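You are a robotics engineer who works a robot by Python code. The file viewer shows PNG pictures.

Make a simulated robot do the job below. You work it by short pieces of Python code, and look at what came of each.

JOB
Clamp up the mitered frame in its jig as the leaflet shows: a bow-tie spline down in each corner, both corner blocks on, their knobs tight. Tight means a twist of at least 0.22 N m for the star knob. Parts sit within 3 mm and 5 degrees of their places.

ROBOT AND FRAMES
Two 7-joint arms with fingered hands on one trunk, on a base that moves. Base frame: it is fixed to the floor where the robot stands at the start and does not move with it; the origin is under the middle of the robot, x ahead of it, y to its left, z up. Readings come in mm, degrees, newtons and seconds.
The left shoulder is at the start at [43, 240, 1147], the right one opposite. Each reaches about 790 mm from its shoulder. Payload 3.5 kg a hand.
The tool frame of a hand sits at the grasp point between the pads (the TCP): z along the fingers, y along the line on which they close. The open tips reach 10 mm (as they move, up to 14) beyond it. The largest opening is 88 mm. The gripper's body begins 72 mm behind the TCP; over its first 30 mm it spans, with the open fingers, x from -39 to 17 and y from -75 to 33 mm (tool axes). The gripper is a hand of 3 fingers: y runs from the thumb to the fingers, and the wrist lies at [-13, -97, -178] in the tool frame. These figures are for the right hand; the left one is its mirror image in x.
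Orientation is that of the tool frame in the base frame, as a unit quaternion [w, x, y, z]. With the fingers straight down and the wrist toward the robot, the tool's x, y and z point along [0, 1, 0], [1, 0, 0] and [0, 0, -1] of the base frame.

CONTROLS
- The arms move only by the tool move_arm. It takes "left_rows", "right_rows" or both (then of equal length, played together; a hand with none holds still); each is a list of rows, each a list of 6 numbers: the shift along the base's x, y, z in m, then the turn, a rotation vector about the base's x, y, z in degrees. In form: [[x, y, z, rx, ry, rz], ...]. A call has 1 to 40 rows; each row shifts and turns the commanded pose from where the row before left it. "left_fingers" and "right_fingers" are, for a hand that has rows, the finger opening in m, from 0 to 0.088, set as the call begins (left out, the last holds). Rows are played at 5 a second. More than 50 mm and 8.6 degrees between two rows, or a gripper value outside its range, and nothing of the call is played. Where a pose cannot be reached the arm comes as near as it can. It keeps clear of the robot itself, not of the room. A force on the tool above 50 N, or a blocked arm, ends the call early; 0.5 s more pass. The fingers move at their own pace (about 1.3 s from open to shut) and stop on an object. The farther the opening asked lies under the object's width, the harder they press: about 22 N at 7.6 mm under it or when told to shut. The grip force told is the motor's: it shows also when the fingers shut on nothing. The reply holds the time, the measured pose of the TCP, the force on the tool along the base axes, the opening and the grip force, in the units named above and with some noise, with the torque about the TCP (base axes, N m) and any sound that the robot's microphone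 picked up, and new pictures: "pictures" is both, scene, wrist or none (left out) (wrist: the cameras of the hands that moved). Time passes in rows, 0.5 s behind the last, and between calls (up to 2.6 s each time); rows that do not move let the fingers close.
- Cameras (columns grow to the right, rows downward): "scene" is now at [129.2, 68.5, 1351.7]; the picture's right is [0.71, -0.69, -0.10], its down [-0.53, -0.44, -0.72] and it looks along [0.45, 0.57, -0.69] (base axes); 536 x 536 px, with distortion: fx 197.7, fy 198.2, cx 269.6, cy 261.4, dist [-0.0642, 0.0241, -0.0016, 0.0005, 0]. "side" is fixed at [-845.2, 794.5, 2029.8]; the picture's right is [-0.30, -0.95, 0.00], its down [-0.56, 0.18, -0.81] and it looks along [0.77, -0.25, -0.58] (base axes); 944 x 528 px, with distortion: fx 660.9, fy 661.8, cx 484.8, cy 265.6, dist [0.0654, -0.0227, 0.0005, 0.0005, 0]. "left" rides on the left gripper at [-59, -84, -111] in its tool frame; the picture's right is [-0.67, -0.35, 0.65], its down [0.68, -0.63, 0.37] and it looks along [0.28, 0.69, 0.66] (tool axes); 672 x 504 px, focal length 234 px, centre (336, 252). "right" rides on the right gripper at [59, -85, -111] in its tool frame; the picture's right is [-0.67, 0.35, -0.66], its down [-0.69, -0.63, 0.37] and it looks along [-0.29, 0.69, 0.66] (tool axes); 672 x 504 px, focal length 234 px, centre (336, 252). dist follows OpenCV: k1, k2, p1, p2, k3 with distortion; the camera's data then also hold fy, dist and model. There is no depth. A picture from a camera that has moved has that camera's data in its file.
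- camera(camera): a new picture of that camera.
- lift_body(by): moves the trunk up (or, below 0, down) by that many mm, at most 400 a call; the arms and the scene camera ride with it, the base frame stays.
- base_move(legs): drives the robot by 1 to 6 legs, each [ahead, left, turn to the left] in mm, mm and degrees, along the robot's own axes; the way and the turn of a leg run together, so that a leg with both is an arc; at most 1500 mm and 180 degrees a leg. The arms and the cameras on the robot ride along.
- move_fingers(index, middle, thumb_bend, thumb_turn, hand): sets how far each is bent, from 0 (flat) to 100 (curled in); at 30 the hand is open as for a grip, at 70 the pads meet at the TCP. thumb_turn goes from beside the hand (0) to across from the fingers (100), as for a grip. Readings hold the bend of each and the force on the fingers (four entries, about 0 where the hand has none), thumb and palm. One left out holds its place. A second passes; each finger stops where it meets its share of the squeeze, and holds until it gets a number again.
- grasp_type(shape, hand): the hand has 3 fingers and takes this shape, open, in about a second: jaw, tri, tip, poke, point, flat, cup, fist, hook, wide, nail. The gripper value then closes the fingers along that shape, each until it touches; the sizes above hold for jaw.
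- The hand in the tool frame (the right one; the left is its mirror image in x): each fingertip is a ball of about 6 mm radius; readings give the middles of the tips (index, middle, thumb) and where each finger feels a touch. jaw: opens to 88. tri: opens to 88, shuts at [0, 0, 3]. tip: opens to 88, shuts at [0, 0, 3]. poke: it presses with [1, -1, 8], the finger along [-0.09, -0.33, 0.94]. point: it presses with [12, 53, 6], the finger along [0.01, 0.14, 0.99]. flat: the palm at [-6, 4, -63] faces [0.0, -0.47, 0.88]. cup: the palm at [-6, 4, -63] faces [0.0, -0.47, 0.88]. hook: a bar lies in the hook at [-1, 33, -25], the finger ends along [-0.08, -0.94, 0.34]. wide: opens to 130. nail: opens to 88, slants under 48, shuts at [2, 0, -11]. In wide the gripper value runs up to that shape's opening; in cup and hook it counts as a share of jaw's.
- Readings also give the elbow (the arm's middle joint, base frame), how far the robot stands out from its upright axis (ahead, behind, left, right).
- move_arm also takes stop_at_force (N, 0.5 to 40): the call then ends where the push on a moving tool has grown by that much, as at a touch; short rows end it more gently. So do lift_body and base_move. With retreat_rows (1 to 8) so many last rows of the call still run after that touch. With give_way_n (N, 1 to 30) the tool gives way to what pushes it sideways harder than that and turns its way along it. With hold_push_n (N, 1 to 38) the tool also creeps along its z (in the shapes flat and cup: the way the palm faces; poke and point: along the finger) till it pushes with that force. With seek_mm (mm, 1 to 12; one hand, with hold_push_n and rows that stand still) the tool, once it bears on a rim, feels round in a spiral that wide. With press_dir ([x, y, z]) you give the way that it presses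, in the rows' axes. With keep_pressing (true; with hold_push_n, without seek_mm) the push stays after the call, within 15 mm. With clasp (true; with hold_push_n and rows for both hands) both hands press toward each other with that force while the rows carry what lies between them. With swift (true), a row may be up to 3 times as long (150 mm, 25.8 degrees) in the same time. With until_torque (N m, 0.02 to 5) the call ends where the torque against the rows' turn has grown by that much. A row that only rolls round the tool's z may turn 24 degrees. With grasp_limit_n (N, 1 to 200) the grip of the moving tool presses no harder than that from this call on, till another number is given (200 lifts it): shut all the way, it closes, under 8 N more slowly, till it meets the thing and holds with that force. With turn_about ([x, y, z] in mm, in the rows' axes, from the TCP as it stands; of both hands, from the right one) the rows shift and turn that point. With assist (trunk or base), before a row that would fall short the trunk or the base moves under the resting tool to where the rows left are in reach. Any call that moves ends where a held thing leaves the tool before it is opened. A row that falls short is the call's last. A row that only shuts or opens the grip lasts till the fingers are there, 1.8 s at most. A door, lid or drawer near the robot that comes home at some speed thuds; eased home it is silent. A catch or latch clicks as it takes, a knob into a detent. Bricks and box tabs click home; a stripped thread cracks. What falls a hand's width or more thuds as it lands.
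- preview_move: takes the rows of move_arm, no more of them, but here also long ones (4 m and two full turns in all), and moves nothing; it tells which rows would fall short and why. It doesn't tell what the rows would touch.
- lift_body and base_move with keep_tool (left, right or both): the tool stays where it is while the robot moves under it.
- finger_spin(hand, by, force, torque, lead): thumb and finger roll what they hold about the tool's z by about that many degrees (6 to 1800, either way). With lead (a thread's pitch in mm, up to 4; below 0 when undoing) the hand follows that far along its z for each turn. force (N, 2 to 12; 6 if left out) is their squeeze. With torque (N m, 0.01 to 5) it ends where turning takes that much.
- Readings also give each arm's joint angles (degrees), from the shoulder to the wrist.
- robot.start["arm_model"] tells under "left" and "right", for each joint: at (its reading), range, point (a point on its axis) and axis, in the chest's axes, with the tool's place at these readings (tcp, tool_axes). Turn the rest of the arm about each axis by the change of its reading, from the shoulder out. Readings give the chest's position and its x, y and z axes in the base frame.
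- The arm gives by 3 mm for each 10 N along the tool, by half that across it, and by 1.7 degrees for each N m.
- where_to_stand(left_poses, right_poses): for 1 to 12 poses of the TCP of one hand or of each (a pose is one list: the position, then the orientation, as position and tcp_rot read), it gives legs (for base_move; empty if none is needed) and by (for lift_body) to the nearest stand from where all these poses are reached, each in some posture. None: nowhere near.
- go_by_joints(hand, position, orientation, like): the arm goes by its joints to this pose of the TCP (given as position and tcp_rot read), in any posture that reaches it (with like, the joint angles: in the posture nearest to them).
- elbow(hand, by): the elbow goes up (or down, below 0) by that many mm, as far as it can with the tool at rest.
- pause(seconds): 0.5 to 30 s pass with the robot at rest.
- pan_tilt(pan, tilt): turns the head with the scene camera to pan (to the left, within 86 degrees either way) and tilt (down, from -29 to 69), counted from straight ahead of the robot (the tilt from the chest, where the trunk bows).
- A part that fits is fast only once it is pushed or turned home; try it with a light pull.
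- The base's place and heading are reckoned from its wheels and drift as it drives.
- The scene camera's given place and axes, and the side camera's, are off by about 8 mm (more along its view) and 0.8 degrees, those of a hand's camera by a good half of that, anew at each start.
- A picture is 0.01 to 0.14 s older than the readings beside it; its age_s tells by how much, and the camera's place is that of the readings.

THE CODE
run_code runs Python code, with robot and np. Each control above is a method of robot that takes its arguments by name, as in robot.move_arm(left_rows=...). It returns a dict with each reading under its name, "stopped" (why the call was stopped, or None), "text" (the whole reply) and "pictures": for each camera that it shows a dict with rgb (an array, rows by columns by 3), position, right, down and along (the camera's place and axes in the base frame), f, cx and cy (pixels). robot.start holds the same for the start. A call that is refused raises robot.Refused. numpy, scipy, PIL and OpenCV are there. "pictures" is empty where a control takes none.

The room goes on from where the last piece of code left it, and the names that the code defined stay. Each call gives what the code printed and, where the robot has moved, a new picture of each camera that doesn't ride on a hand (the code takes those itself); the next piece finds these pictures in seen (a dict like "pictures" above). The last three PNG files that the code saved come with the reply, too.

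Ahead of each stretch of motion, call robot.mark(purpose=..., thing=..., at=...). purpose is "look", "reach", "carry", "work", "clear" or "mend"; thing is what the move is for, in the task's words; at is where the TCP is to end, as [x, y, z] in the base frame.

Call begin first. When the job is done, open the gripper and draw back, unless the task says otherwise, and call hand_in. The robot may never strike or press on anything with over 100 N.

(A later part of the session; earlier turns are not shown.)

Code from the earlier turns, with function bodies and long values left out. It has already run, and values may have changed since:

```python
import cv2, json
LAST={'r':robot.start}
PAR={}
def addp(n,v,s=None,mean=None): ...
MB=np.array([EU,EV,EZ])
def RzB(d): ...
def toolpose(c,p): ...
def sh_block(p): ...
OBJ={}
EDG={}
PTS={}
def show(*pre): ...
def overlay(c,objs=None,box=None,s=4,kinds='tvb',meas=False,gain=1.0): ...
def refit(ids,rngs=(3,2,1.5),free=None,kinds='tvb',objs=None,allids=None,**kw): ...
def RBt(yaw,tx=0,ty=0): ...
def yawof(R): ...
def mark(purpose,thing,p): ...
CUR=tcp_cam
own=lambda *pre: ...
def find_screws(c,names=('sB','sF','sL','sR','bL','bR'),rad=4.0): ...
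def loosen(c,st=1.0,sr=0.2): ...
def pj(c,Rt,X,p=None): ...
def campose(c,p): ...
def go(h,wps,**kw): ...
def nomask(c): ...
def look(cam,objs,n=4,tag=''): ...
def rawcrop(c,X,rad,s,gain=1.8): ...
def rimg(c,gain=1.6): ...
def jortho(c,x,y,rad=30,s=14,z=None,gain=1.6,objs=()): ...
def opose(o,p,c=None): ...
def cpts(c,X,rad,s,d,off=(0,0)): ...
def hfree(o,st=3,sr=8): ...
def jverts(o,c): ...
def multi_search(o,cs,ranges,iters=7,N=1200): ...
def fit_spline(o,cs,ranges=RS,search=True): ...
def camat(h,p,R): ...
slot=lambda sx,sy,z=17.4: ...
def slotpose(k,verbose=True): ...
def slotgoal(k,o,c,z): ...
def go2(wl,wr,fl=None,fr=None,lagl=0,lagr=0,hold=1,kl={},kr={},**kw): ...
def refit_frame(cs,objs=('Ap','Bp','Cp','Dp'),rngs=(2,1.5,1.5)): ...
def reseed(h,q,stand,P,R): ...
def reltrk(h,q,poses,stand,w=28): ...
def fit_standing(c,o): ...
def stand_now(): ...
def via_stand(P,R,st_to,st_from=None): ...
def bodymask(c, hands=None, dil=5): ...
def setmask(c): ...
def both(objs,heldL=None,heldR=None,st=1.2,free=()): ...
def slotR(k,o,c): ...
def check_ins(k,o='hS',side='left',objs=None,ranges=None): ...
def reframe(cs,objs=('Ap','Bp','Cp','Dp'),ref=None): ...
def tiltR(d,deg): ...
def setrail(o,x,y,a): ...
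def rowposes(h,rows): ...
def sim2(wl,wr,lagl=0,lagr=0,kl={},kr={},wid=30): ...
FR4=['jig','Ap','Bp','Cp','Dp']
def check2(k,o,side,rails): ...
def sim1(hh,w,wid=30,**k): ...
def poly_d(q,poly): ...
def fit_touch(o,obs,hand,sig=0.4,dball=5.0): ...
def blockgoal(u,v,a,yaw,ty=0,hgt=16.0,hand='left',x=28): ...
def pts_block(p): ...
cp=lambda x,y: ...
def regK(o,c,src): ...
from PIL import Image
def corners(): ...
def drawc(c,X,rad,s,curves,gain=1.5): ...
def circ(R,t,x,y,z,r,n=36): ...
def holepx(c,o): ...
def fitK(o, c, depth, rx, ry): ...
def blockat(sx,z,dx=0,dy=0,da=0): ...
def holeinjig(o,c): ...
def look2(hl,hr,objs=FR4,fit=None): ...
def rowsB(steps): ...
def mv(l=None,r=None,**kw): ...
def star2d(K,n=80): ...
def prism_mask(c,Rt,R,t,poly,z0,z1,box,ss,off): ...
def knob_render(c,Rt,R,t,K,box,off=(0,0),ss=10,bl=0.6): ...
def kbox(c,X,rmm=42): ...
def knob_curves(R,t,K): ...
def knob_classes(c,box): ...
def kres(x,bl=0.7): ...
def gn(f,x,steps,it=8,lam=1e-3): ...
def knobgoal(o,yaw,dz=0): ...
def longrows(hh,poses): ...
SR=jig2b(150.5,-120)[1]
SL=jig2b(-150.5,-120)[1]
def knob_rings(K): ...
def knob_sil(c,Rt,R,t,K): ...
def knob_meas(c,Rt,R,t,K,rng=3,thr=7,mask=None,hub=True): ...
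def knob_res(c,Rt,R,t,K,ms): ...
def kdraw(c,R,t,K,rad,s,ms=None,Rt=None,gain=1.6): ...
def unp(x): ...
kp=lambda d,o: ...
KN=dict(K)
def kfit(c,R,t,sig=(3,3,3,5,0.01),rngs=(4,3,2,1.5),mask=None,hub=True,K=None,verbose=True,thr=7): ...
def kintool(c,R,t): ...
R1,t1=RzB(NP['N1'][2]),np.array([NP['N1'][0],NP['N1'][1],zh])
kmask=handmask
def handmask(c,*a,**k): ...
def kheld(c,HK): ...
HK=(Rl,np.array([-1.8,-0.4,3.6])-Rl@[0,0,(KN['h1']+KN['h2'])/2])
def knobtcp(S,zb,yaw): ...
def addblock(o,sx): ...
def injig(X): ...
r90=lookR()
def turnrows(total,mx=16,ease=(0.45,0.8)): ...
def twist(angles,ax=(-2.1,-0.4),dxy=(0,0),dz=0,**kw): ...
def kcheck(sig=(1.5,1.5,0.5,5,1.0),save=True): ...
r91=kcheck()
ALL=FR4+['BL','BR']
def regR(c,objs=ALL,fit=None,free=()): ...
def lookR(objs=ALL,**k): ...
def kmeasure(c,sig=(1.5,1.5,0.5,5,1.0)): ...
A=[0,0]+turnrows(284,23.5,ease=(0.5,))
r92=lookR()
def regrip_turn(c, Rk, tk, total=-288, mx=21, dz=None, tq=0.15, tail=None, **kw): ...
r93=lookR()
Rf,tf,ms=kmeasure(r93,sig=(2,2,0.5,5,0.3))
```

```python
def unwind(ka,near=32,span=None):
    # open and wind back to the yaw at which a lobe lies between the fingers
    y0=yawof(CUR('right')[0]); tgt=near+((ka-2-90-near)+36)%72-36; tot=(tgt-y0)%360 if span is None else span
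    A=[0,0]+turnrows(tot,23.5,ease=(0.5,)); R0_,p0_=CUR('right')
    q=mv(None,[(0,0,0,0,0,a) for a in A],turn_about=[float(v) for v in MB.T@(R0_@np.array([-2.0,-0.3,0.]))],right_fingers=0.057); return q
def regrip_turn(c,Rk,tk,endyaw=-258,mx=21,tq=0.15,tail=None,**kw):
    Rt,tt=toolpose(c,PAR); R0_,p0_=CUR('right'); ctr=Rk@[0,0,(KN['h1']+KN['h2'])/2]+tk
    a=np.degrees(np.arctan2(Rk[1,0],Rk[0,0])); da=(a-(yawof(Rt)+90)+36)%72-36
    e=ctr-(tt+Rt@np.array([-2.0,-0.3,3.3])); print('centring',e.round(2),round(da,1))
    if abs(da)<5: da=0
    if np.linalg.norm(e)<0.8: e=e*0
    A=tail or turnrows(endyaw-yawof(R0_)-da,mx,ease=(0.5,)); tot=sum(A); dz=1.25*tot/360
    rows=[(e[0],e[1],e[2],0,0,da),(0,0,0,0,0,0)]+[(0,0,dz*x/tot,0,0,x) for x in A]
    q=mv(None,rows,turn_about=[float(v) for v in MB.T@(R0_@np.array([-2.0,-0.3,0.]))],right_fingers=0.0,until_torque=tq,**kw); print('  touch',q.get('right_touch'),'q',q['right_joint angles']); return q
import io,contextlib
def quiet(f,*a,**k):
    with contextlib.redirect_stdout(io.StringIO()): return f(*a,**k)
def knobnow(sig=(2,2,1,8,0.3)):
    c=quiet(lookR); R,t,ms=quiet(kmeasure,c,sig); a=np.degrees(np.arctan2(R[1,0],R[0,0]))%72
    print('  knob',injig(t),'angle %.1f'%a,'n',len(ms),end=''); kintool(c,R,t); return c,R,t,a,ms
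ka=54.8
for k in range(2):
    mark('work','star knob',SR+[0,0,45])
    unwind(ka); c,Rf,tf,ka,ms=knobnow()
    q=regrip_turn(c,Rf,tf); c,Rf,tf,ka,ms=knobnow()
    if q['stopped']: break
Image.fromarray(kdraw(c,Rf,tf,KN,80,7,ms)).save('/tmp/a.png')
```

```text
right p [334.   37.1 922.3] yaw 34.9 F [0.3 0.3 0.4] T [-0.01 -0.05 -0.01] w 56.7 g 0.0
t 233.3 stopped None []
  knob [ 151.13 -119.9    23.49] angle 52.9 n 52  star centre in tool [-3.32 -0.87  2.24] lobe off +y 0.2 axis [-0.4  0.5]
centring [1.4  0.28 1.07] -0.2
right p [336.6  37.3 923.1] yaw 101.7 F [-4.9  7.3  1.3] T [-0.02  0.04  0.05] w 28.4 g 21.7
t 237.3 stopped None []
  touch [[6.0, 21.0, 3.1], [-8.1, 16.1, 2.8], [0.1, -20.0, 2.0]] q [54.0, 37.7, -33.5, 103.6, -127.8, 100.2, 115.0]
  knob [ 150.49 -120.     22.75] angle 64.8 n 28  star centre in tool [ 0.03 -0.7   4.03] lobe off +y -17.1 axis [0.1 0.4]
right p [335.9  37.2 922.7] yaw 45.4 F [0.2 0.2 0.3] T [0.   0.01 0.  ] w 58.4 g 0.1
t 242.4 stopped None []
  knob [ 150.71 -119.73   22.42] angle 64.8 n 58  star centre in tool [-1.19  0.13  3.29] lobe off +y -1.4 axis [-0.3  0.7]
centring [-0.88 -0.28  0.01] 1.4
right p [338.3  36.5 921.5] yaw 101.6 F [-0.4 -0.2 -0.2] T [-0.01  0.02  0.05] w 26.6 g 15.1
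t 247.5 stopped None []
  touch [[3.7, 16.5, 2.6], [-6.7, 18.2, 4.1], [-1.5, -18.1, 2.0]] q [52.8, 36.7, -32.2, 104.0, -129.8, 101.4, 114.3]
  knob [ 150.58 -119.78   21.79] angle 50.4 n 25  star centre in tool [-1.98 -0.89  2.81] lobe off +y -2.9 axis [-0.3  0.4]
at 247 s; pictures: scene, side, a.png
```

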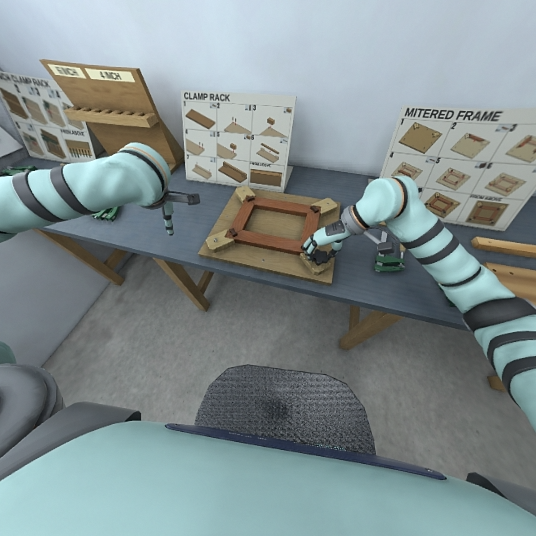

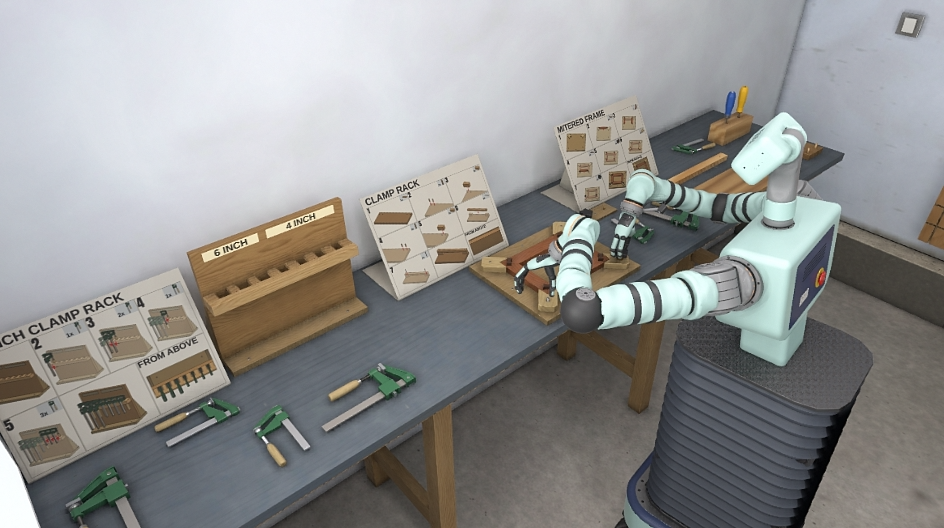

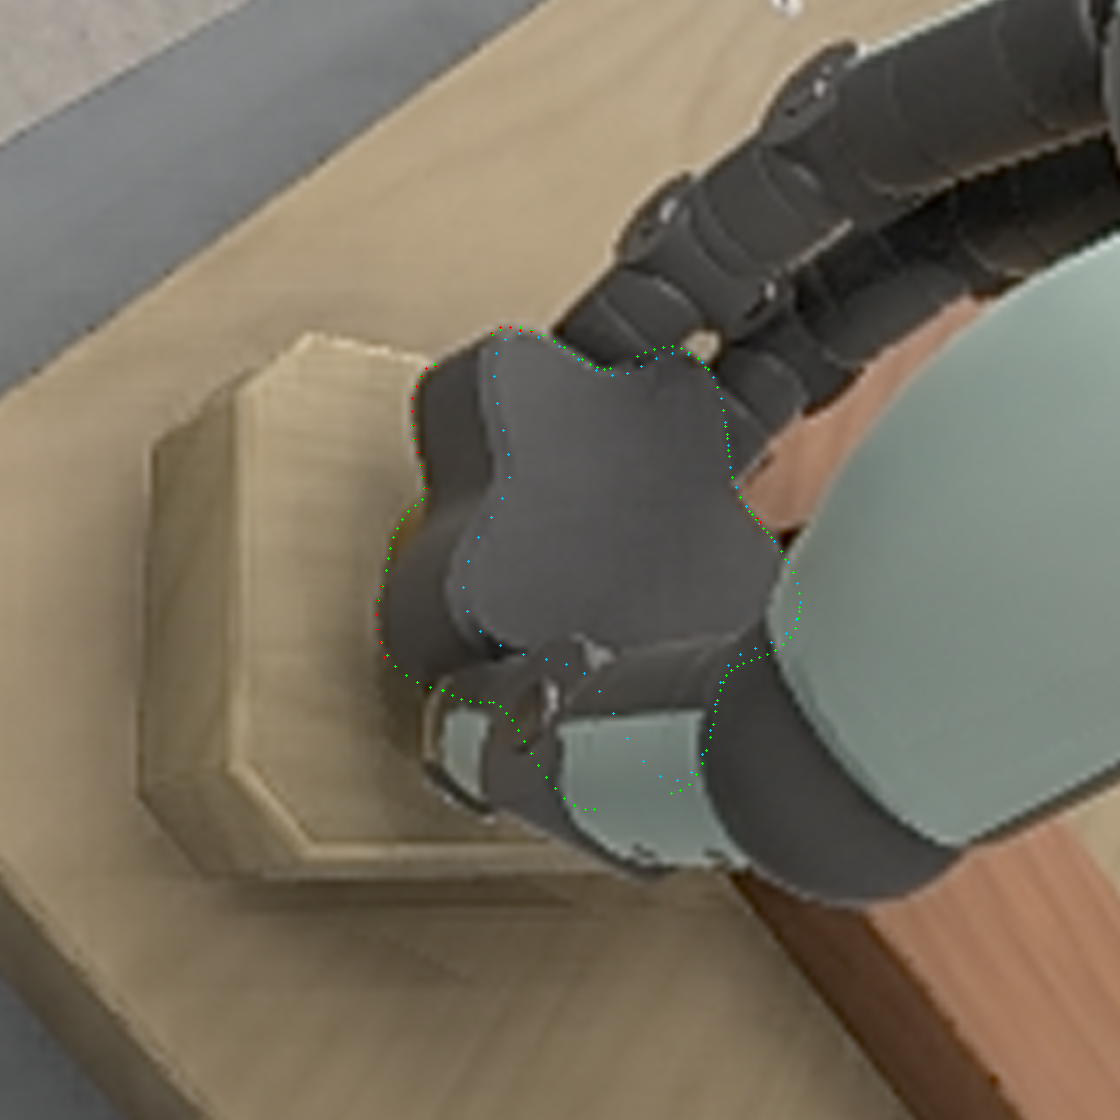

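```python
def regrip_turn(c,Rk,tk,endyaw=-258,mx=21,tq=0.15,tail=None,gain=0.6,**kw):
    Rt,tt=toolpose(c,PAR); R0_,p0_=CUR('right'); ctr=Rk@[0,0,(KN['h1']+KN['h2'])/2]+tk
    a=np.degrees(np.arctan2(Rk[1,0],Rk[0,0])); da=(a-(yawof(Rt)+90)+36)%72-36
    e=ctr-(tt+Rt@np.array([-2.0,-0.3,3.3])); print('centring',e.round(2),round(da,1))
    if abs(da)<5: da=0
    e=e*gain if np.linalg.norm(e)>0.8 else e*0
    A=tail(endyaw-yawof(R0_)-da) if tail else turnrows(endyaw-yawof(R0_)-da,mx,ease=(0.5,)); tot=sum(A); dz=1.25*tot/360
    rows=[(e[0],e[1],e[2],0,0,da),(0,0,0,0,0,0)]+[(0,0,dz*x/tot,0,0,x) for x in A]
    q=mv(None,rows,turn_about=[float(v) for v in MB.T@(R0_@np.array([-2.0,-0.3,0.]))],right_fingers=0.0,until_torque=tq,**kw); print('  touch',q.get('right_touch'),'q',q['right_joint angles'],'ff',q['right_finger forces']); return q
def ramp(v0,v1):
    def f(total):
        n=int(np.ceil(abs(total)/((v0+v1)/2)))+1; p=np.linspace(v0,v1,n); p[0]*=0.5; p[-1]*=0.6; return list(p/p.sum()*total)
    return f
mark('work','star knob',SR+[0,0,43])
unwind(ka); c,Rf,tf,ka,ms=knobnow()
q=regrip_turn(c,Rf,tf,tail=ramp(21,13),tq=0.13); c,Rf,tf,ka,ms=knobnow()
Image.fromarray(kdraw(c,Rf,tf,KN,80,7,ms)).save('/tmp/a.png')
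```

```text
right p [334.8  35.7 920.6] yaw 30.8 F [-0.4 -0.   0.4] T [0.01 0.01 0.03] w 57.3 g 0.1
t 252.2 stopped None []
  knob [ 150.61 -119.89   21.82] angle 50.4 n 53  star centre in tool [-1.82 -0.17  2.54] lobe off +y -1.4 axis [-0.1  0.6]
centring [-0.22  0.01  0.76] 1.4
right p [337.9  34.2 920.1] yaw 101.4 F [ 3.  -0.2  1.3] T [ 0.03 -0.03 -0.01] w 25.6 g 21.7
t 257.4 stopped None []
  touch [[4.2, 17.0, 2.5], [-7.8, 17.7, 2.3], [0.4, -18.2, 2.2]] q [54.8, 38.8, -34.1, 104.8, -126.6, 98.7, 116.9] ff [14.1, 10.5, 0.0, 0.0, 23.2, 0.0]
  knob [ 150.55 -119.94   20.58] angle 47.9 n 26  star centre in tool [-2.06 -1.26  2.73] lobe off +y -0.4 axis [-0.3  0.5]
at 257 s; pictures: scene, side, a.png
```

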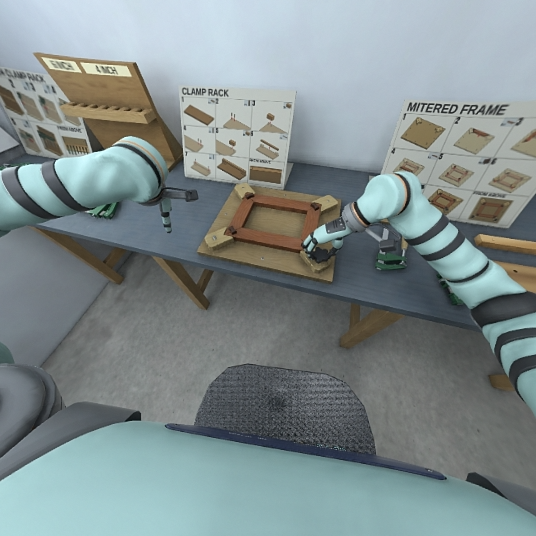

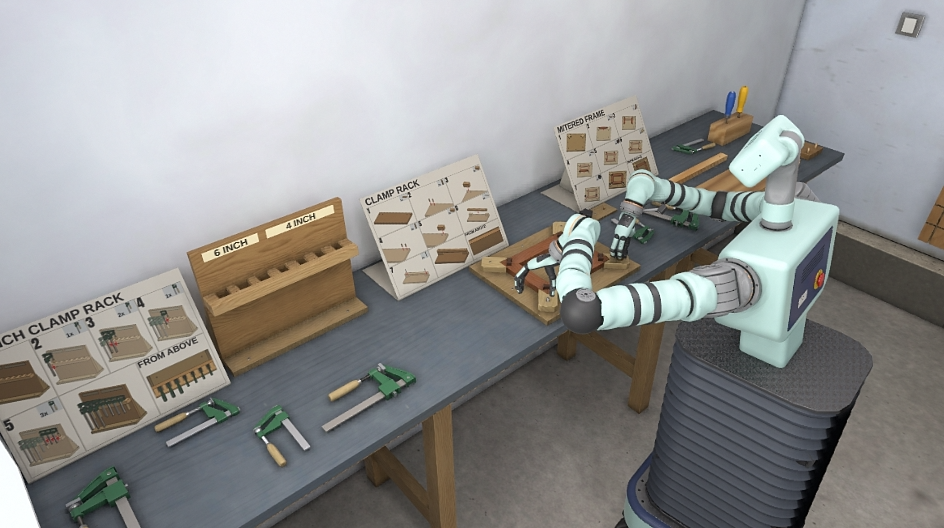

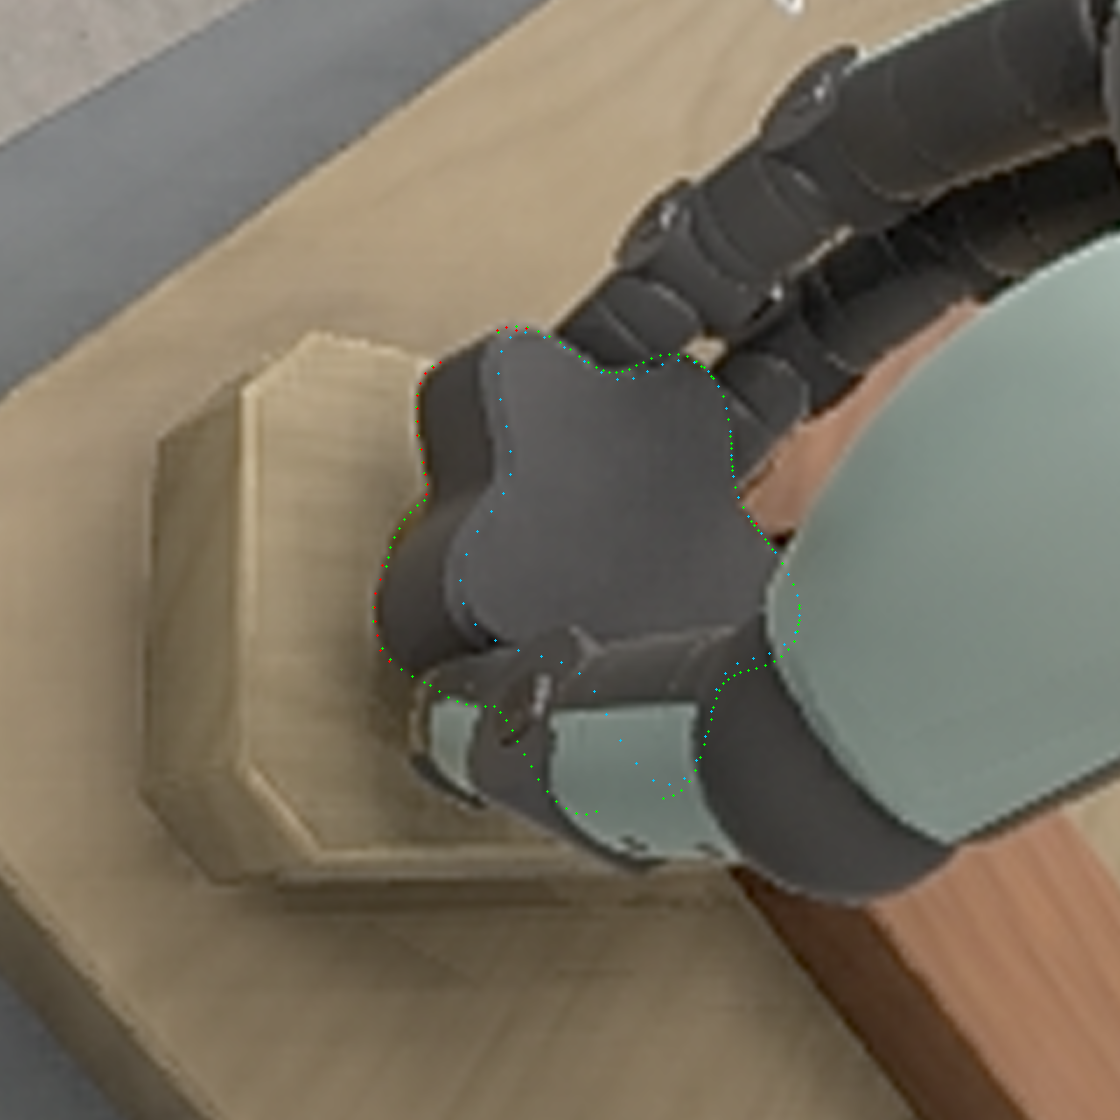

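```python
mark('work','star knob',SR+[0,0,42])
unwind(ka); c,Rf,tf,ka,ms=knobnow()
q=regrip_turn(c,Rf,tf,tail=ramp(12,9),tq=0.13); c,Rf,tf,ka,ms=knobnow()
Image.fromarray(kdraw(c,Rf,tf,KN,80,7,ms)).save('/tmp/a.png')
```

```text
right p [335.4  37.  919.2] yaw 28.5 F [0.2 0.5 0.2] T [-0.02  0.02 -0.02] w 57.2 g 0.1
t 262.1 stopped None []
  knob [ 150.77 -119.88   20.73] angle 48.2 n 51  star centre in tool [-1.87  0.75  2.36] lobe off +y -1.6 axis [-0.2  0.4]
centring [-0.62  0.85  0.95] 1.6
right p [339.1  35.7 920.5] yaw 101.4 F [ 2.2 -0.1 -0.5] T [-0.01 -0.06  0.02] w 27.4 g 21.9
t 270.2 stopped None []
  touch [[3.9, 18.1, 2.4], [-6.9, 19.8, 3.7], [0.1, -18.3, 1.6]] q [55.4, 39.7, -35.1, 104.8, -125.4, 97.6, 117.5] ff [13.0, 9.5, 0.0, 0.1, 20.1, 0.0]
  knob [ 150.55 -120.03   19.92] angle 48.7 n 29  star centre in tool [-1.78 -0.13  3.51] lobe off +y -1.5 axis [-0.1  0.3]
at 270 s; pictures: scene, side, a.png
```

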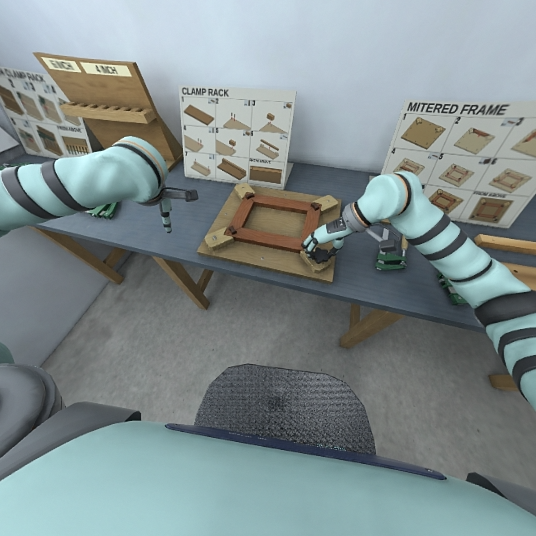

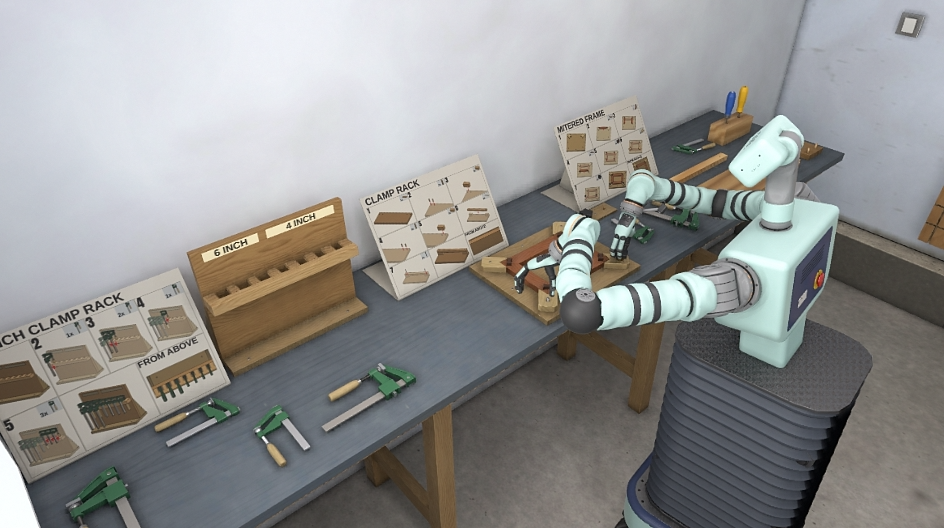

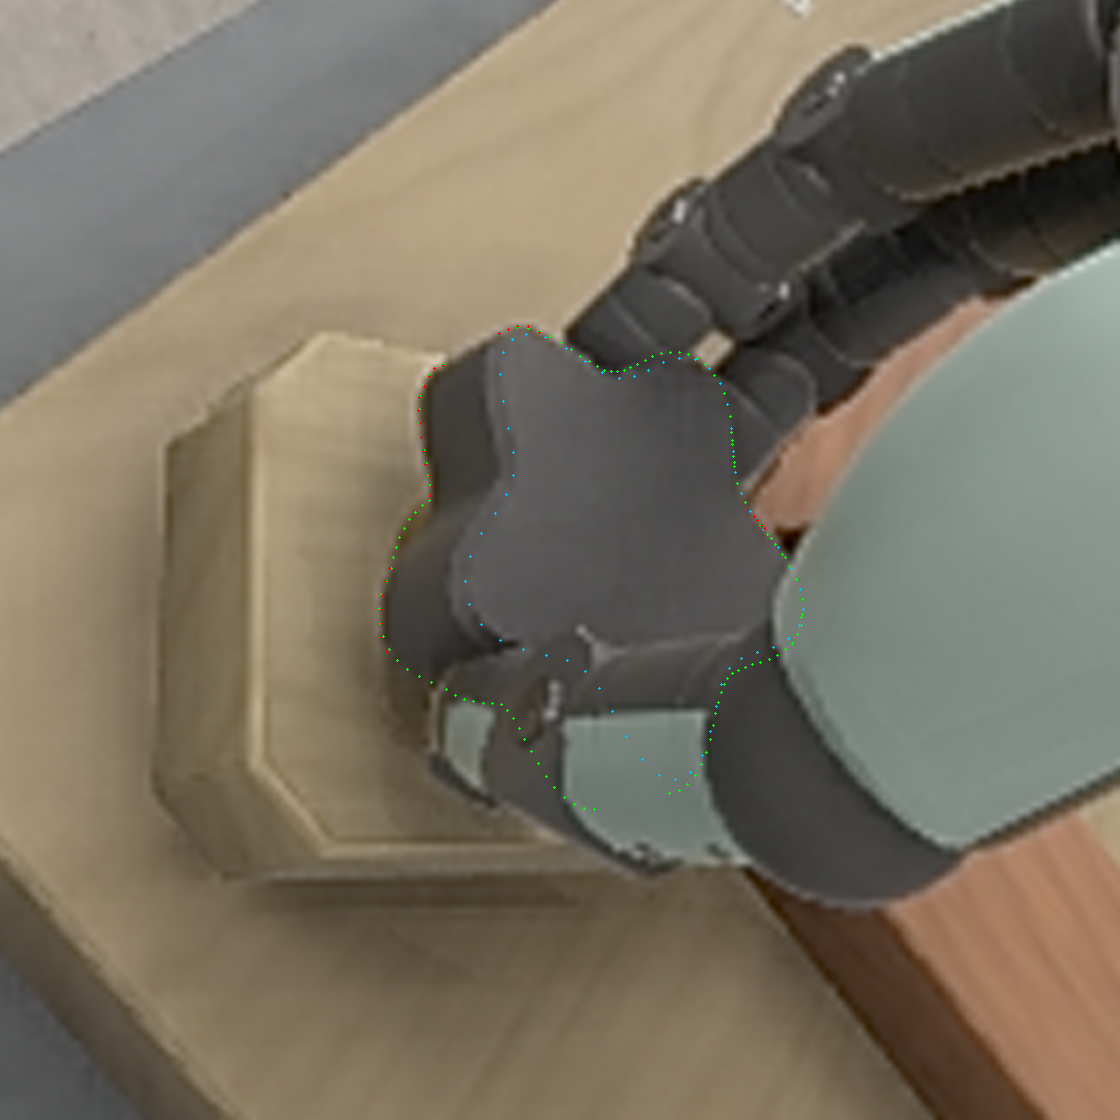

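```python
mark('work','star knob',SR+[0,0,41.5])
unwind(ka); c,Rf,tf,ka,ms=knobnow()
q=regrip_turn(c,Rf,tf,tail=ramp(10,9),tq=0.13); c,Rf,tf,ka,ms=knobnow()
Image.fromarray(kdraw(c,Rf,tf,KN,80,7,ms)).save('/tmp/a.png')
```

```text
right p [336.2  37.1 920.9] yaw 29.2 F [-0.6  0.5  0.2] T [-0.03 -0.04  0.02] w 56.2 g 0.1
t 274.9 stopped None []
  knob [ 150.8  -119.88   19.75] angle 48.6 n 59  star centre in tool [-2.04 -0.86  3.96] lobe off +y -1.2 axis [-0.1  0.6]
centring [ 0.3  -0.46 -0.66] 1.2
right p [336.2  40.2 919.9] yaw -90.6 F [ 0.7  4.3 -0.6] T [0.02 0.   0.1 ] w 26.9 g 21.9
t 279.8 stopped stopped in row 16 (right hand): the torque grew by the amount asked; the commanded pose is now the measured one []
  touch [[4.3, 17.6, 3.2], [-8.3, 18.0, 3.5], [-0.1, -18.5, 2.9]] q [110.1, 25.0, -101.7, 86.7, -121.0, 127.1, -47.9] ff [15.8, 8.4, 0.0, 0.0, 19.6, 0.0]
  knob [ 150.52 -119.38   20.28] angle 3.2 n 27  star centre in tool [-2.19  0.44  4.66] lobe off +y -3.7 axis [0.  0.4]
at 280 s; pictures: scene, side, a.png
```

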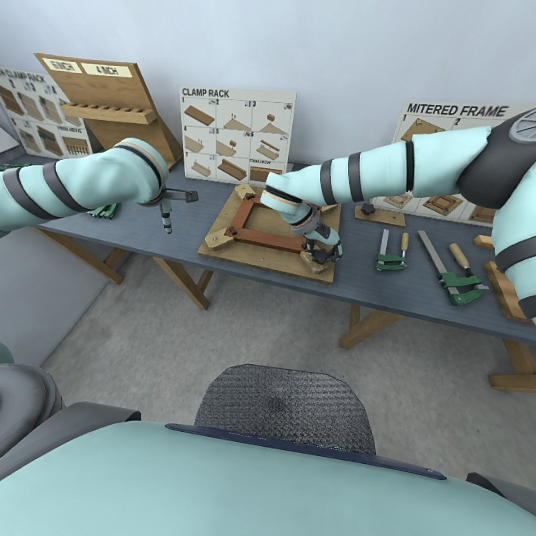

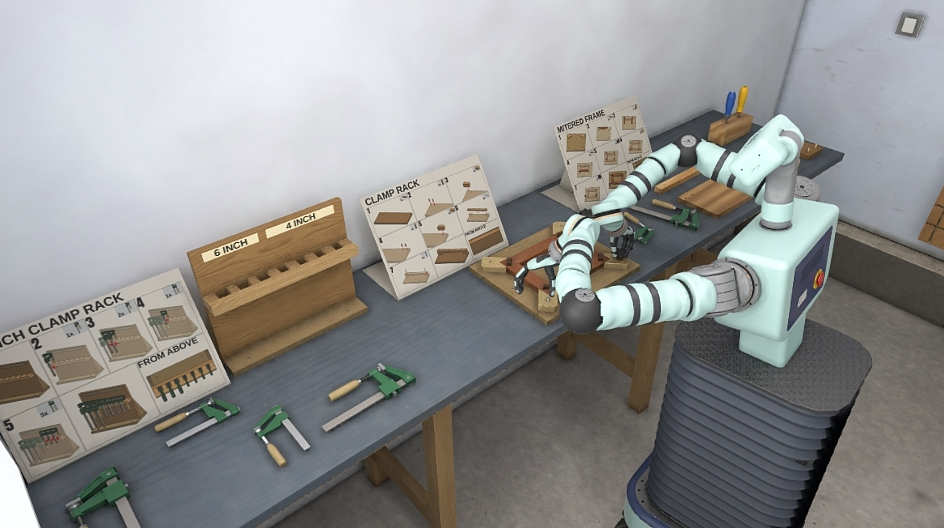

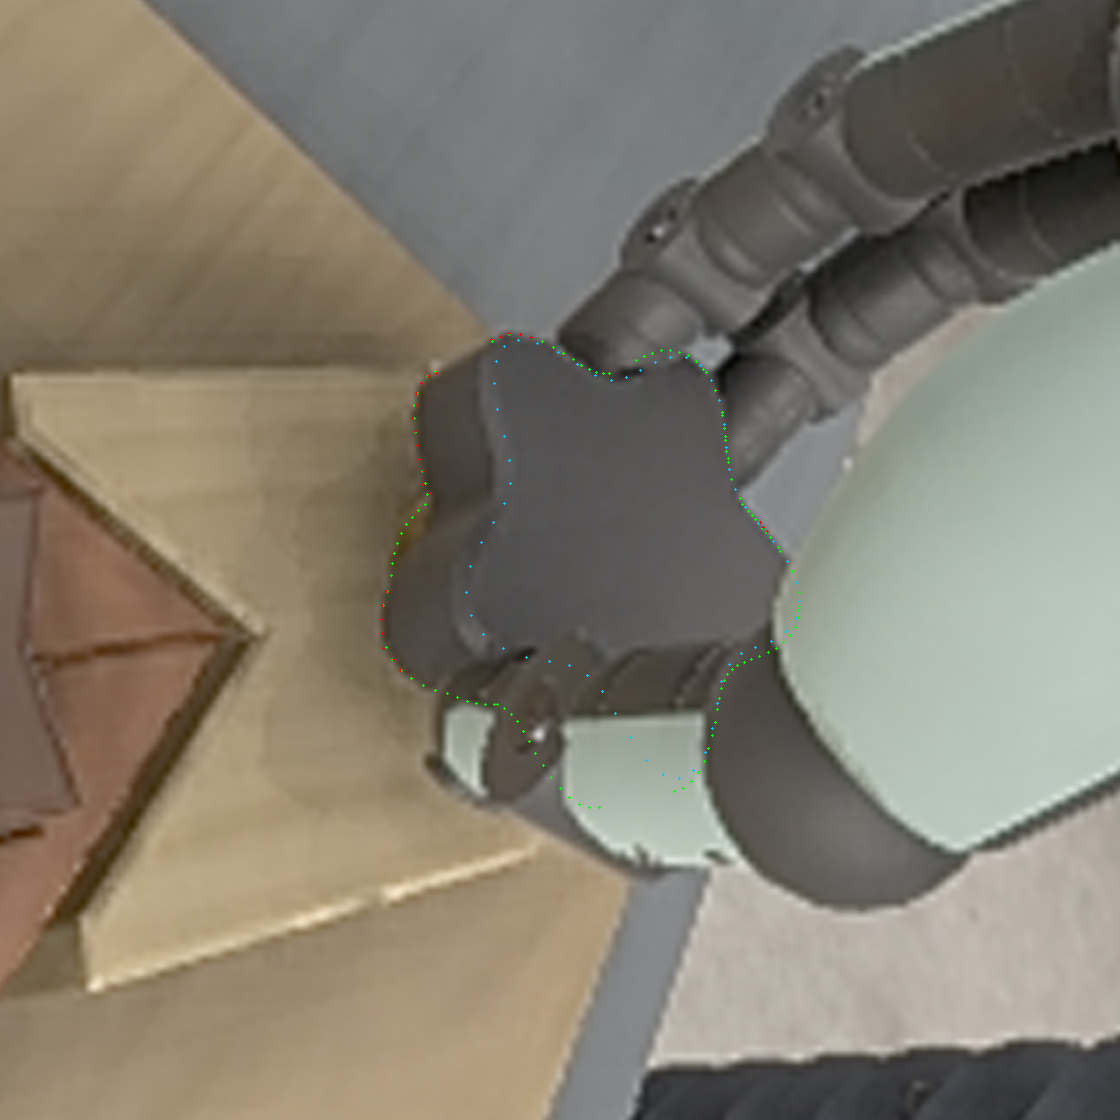

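```python
def tighten(angles,**kw):
    R0_,p0_=CUR('right')
    q=mv(None,[(0,0,1.25*a/360,0,0,a) for a in angles],turn_about=[float(v) for v in MB.T@(R0_@np.array([-2.0,-0.3,0.]))],**kw)
    print('  touch',q.get('right_touch'),'ff',q['right_finger forces']); print('  ',[l for l in q['text'].split('\n') if not l.startswith(('left_','right_','time','trunk','robot x','stands','chest','head'))]); return q
def tq_now(n=8):
    T=[];F=[]
    for _ in range(n):
        z=robot.camera(camera='right')
        if 'right_torque' in z: T.append(MB@np.array(z['right_torque'])); F.append(MB@np.array(z['right_ft_force']))
    if T: print('torque',np.mean(T,0).round(3),'sd',np.std(T,0).round(3),'F',np.mean(F,0).round(1),'t',z['time'])
    else: print(list(z.keys()))
tq_now(4)
mark('work','star knob',CUR('right')[1])
q=tighten([-3.0]*24,until_torque=0.2)
tq_now(4); c,Rf,tf,ka,ms=knobnow()
Image.fromarray(kdraw(c,Rf,tf,KN,80,7,ms)).save('/tmp/a.png')
```

```text
['stopped', 'text', 'taken', 'pictures']
right p [337.6  39.6 920.3] yaw -109.6 F [2.5 4.8 0.1] T [0.04 0.06 0.32] w 26.7 g 22.1
t 283.2 stopped stopped in row 7 (right hand): the torque grew by the amount asked; the commanded pose is now the measured one []
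  touch [[4.0, 17.4, 2.4], [-7.7, 17.7, 2.7], [1.4, -18.5, 1.7]] ff [20.6, 8.8, 0.0, 0.1, 20.8, 0.0]
   ["right joints allow a turn about the tool's z of: [190.0, -180.0]", 'stopped in row 7 (right hand): the torque grew by the amount asked; the commanded pose is now the measured one']
['stopped', 'text', 'taken', 'pictures']
  knob [ 150.68 -119.54   19.53] angle 54.7 n 30  star centre in tool [-1.38 -0.14  4.47] lobe off +y -2.4 axis [0.1 0.8]
at 283 s; pictures: scene, side, a.png
```

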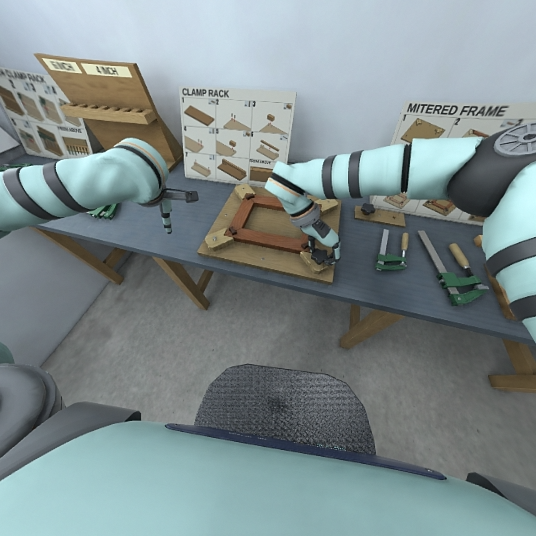

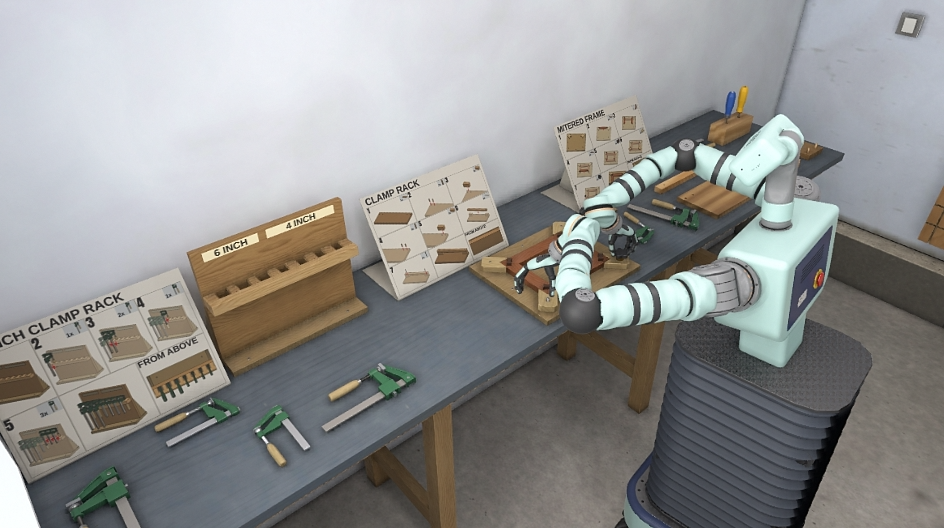

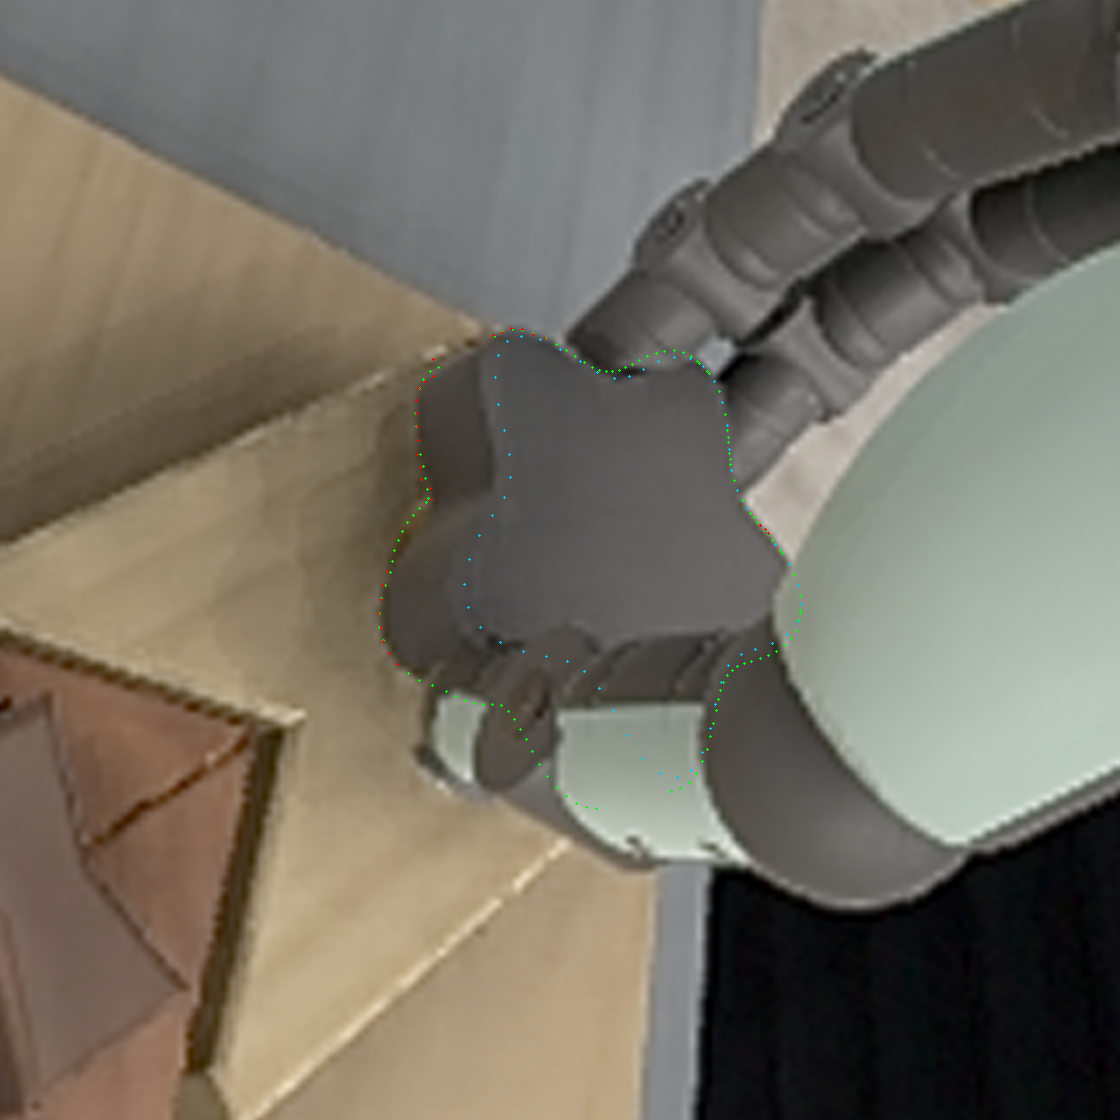

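```python
R0,p0=CUR('right')
mark('clear','star knob',p0)
q=mv(None,[(0,0,0)],right_fingers=0.058)
R0,p0=CUR('right')
gk,Rk=knobgoal('N1',53.8-90); gk=gk+Rk@np.array([0.9,0,0])+[0.5,-0.5,-0.7]
w=[(p0+[0,0,24],R0,12),(p0+[35,70,38],RBt(-85,0,0)),(gk+[-10,-18,40],RBt(-38,0,0)),(gk+[-0.5,-1,17],Rk,14),(gk,Rk,8)]
sim1('right',w,58)
mark('reach','star knob',gk)
r=go('right',w)
r94=look('right',['jig']); nomask(r94); mk=kmask(r94)
Rf,tf,ms=kfit(r94,R1,t1,sig=(2,2,1,1,0.01),mask=mk); kintool(r94,Rf,tf)
Image.fromarray(kdraw(r94,Rf,tf,KN,80,7,ms)).save('/tmp/a.png')
```

```text
right p [337.6  38.8 918.9] yaw -109.6 F [ 0.5  1.8 -0.2] T [-0.   -0.01  0.  ] w 58.6 g 0.0
t 285.1 stopped None []
rows 17 {'leafM': 11}
t 288.9 right p [468.  291.2 891.3] yaw -36.70 zax [-0.  0.] | cam [467.5 290.1 890.8] -36.62 | F [ 0.5 -0.  -0.9] T [ 0.03  0.03 -0.02] w 58.4 g 0.0 q [ 100   39 -107   61 -129   77 -104] stopped None
  >> right joints allow a turn about the tool's z of: [30.0, -60.0]
kfit n 72 rms 0.43 x [ 0.12 -0.2  -0.68  0.06  0.   -0.  ] sd [0.26 0.14 0.32 0.32 0.01 0.01]
  star centre in tool [-2.17 -1.87  4.26] lobe off +y -0.5 axis [ 0.1 -0. ]
at 289 s; pictures: scene, side, a.png
```

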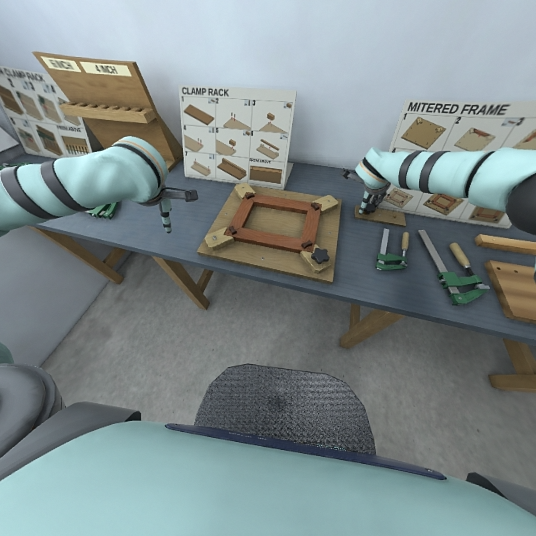

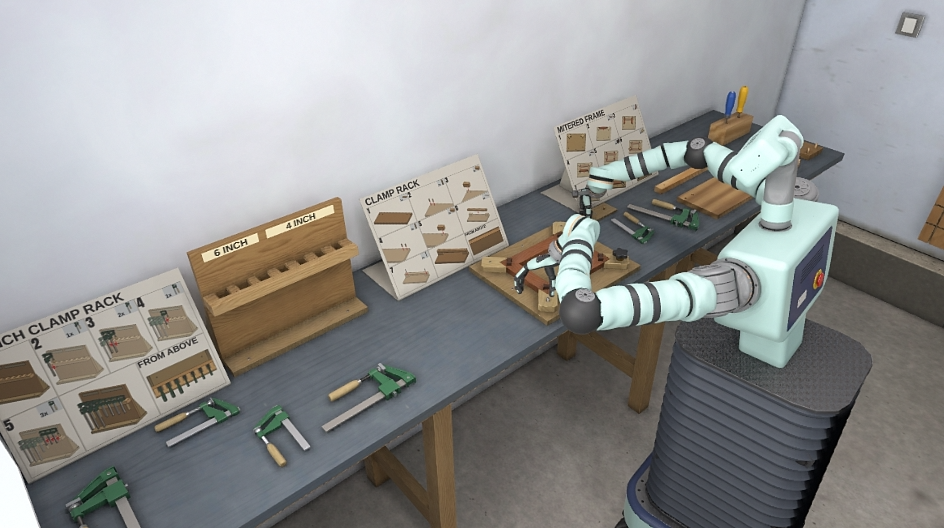

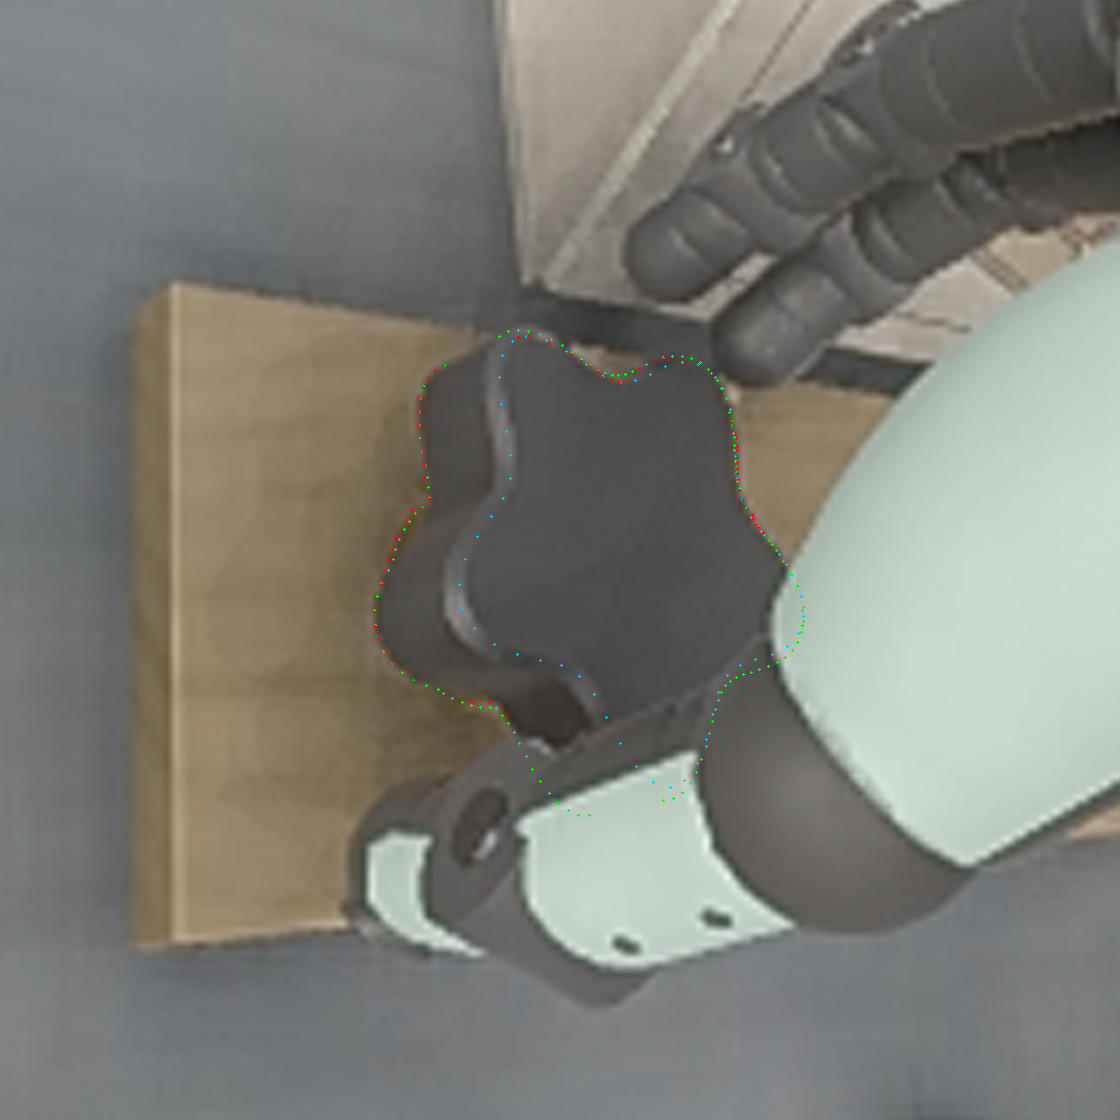

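```python
Rt_,_=toolpose(r94,PAR); dd=Rt_@np.array([-0.2,-1.2,0.7])
mark('reach','star knob',CUR('right')[1]+dd)
q=mv(None,[tuple(dd),(0,0,0),(0,0,0),(0,0,0),(0,0,0)],right_fingers=0.0)
print(q['right_fingertips'],q['right_touch'],q['right_finger forces'])
r95=look('right',['jig']); nomask(r95); mk=kmask(r95)
Rf,tf,ms=kfit(r95,Rf,tf,sig=(1.5,1.5,0.7,5,1),mask=mk); kintool(r95,Rf,tf)
Image.fromarray(kdraw(r95,Rf,tf,KN,80,7,ms)).save('/tmp/a.png')
ok=q['right_width']>20 and q['right_finger forces'][4]>8 and min(q['right_finger forces'][:2])>2
sn=stand_now(); stE=(sn[0]-295,sn[1],sn[2]); print(sn,stE,ok)
g,Rg=knobtcp(SL,58,32); Pc,Rc_=via_stand(g,Rg,stE); R0,p0=CUR('right')
w=[(p0+[0,0,16],R0,7),(p0+[-8,-14,44],RBt(-35,0,0)),((p0+Pc)/2*[1,1,0]+[0,0,960],RBt(-8,0,0)),(Pc,Rc_)]
sim1('right',w,40); print(Pc)
if ok:
    mark('carry','star knob',Pc)
    r=go('right',w,hold=0)
```

```text
right p [467.5 288.6 889.5] yaw -36.7 F [0.2 0.4 0.1] T [-0.01 -0.01 -0.04] w 31.4 g 22.3
t 290.4 stopped None []
[[4.4, 19.7, 3.3], [-9.0, 20.6, 3.1], [0.5, -22.5, 1.9]] [[3.7, 15.7, 2.7], [-7.1, 18.1, 2.3], [0.0, -19.1, 1.6]] [10.7, 8.1, 0.0, 0.0, 17.3, 0.0]
kfit n 37 rms 0.39 x [-0.   -1.26 -0.1  -0.22  0.85  0.56] sd [0.47 0.28 0.6  0.64 0.84 0.53]
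  star centre in tool [-2.01 -1.69  3.1 ] lobe off +y -0.3 axis [-1.  -0.4]
(np.float64(338.48989103684835), np.float64(-421.50530129354655), np.float64(8.065454242481943)) (np.float64(43.48989103684835), np.float64(-421.50530129354655), np.float64(8.065454242481943)) True
rows 13 {'leafM': 19}
[329.69  39.19 957.38]
t 293.5 right p [328.2  41.6 959.1] yaw 32.44 zax [-0. -0.] | cam [327.5  39.3 959.5] 32.44 | F [-1.1 -0.1 -0.4] T [0.01 0.02 0.  ] w 26.4 g 21.6 q [ 113   56 -103  126 -140   62 -110] stopped None
  >> right_touch: [[3.6, 16.3, 2.5], [-7.4, 17.5, 2.4], [-0.3, -19.1, 1.9]]
  >> right joints allow a turn about the tool's z of: [340.0, -30.0]
at 294 s; pictures: scene, side, a.png
```

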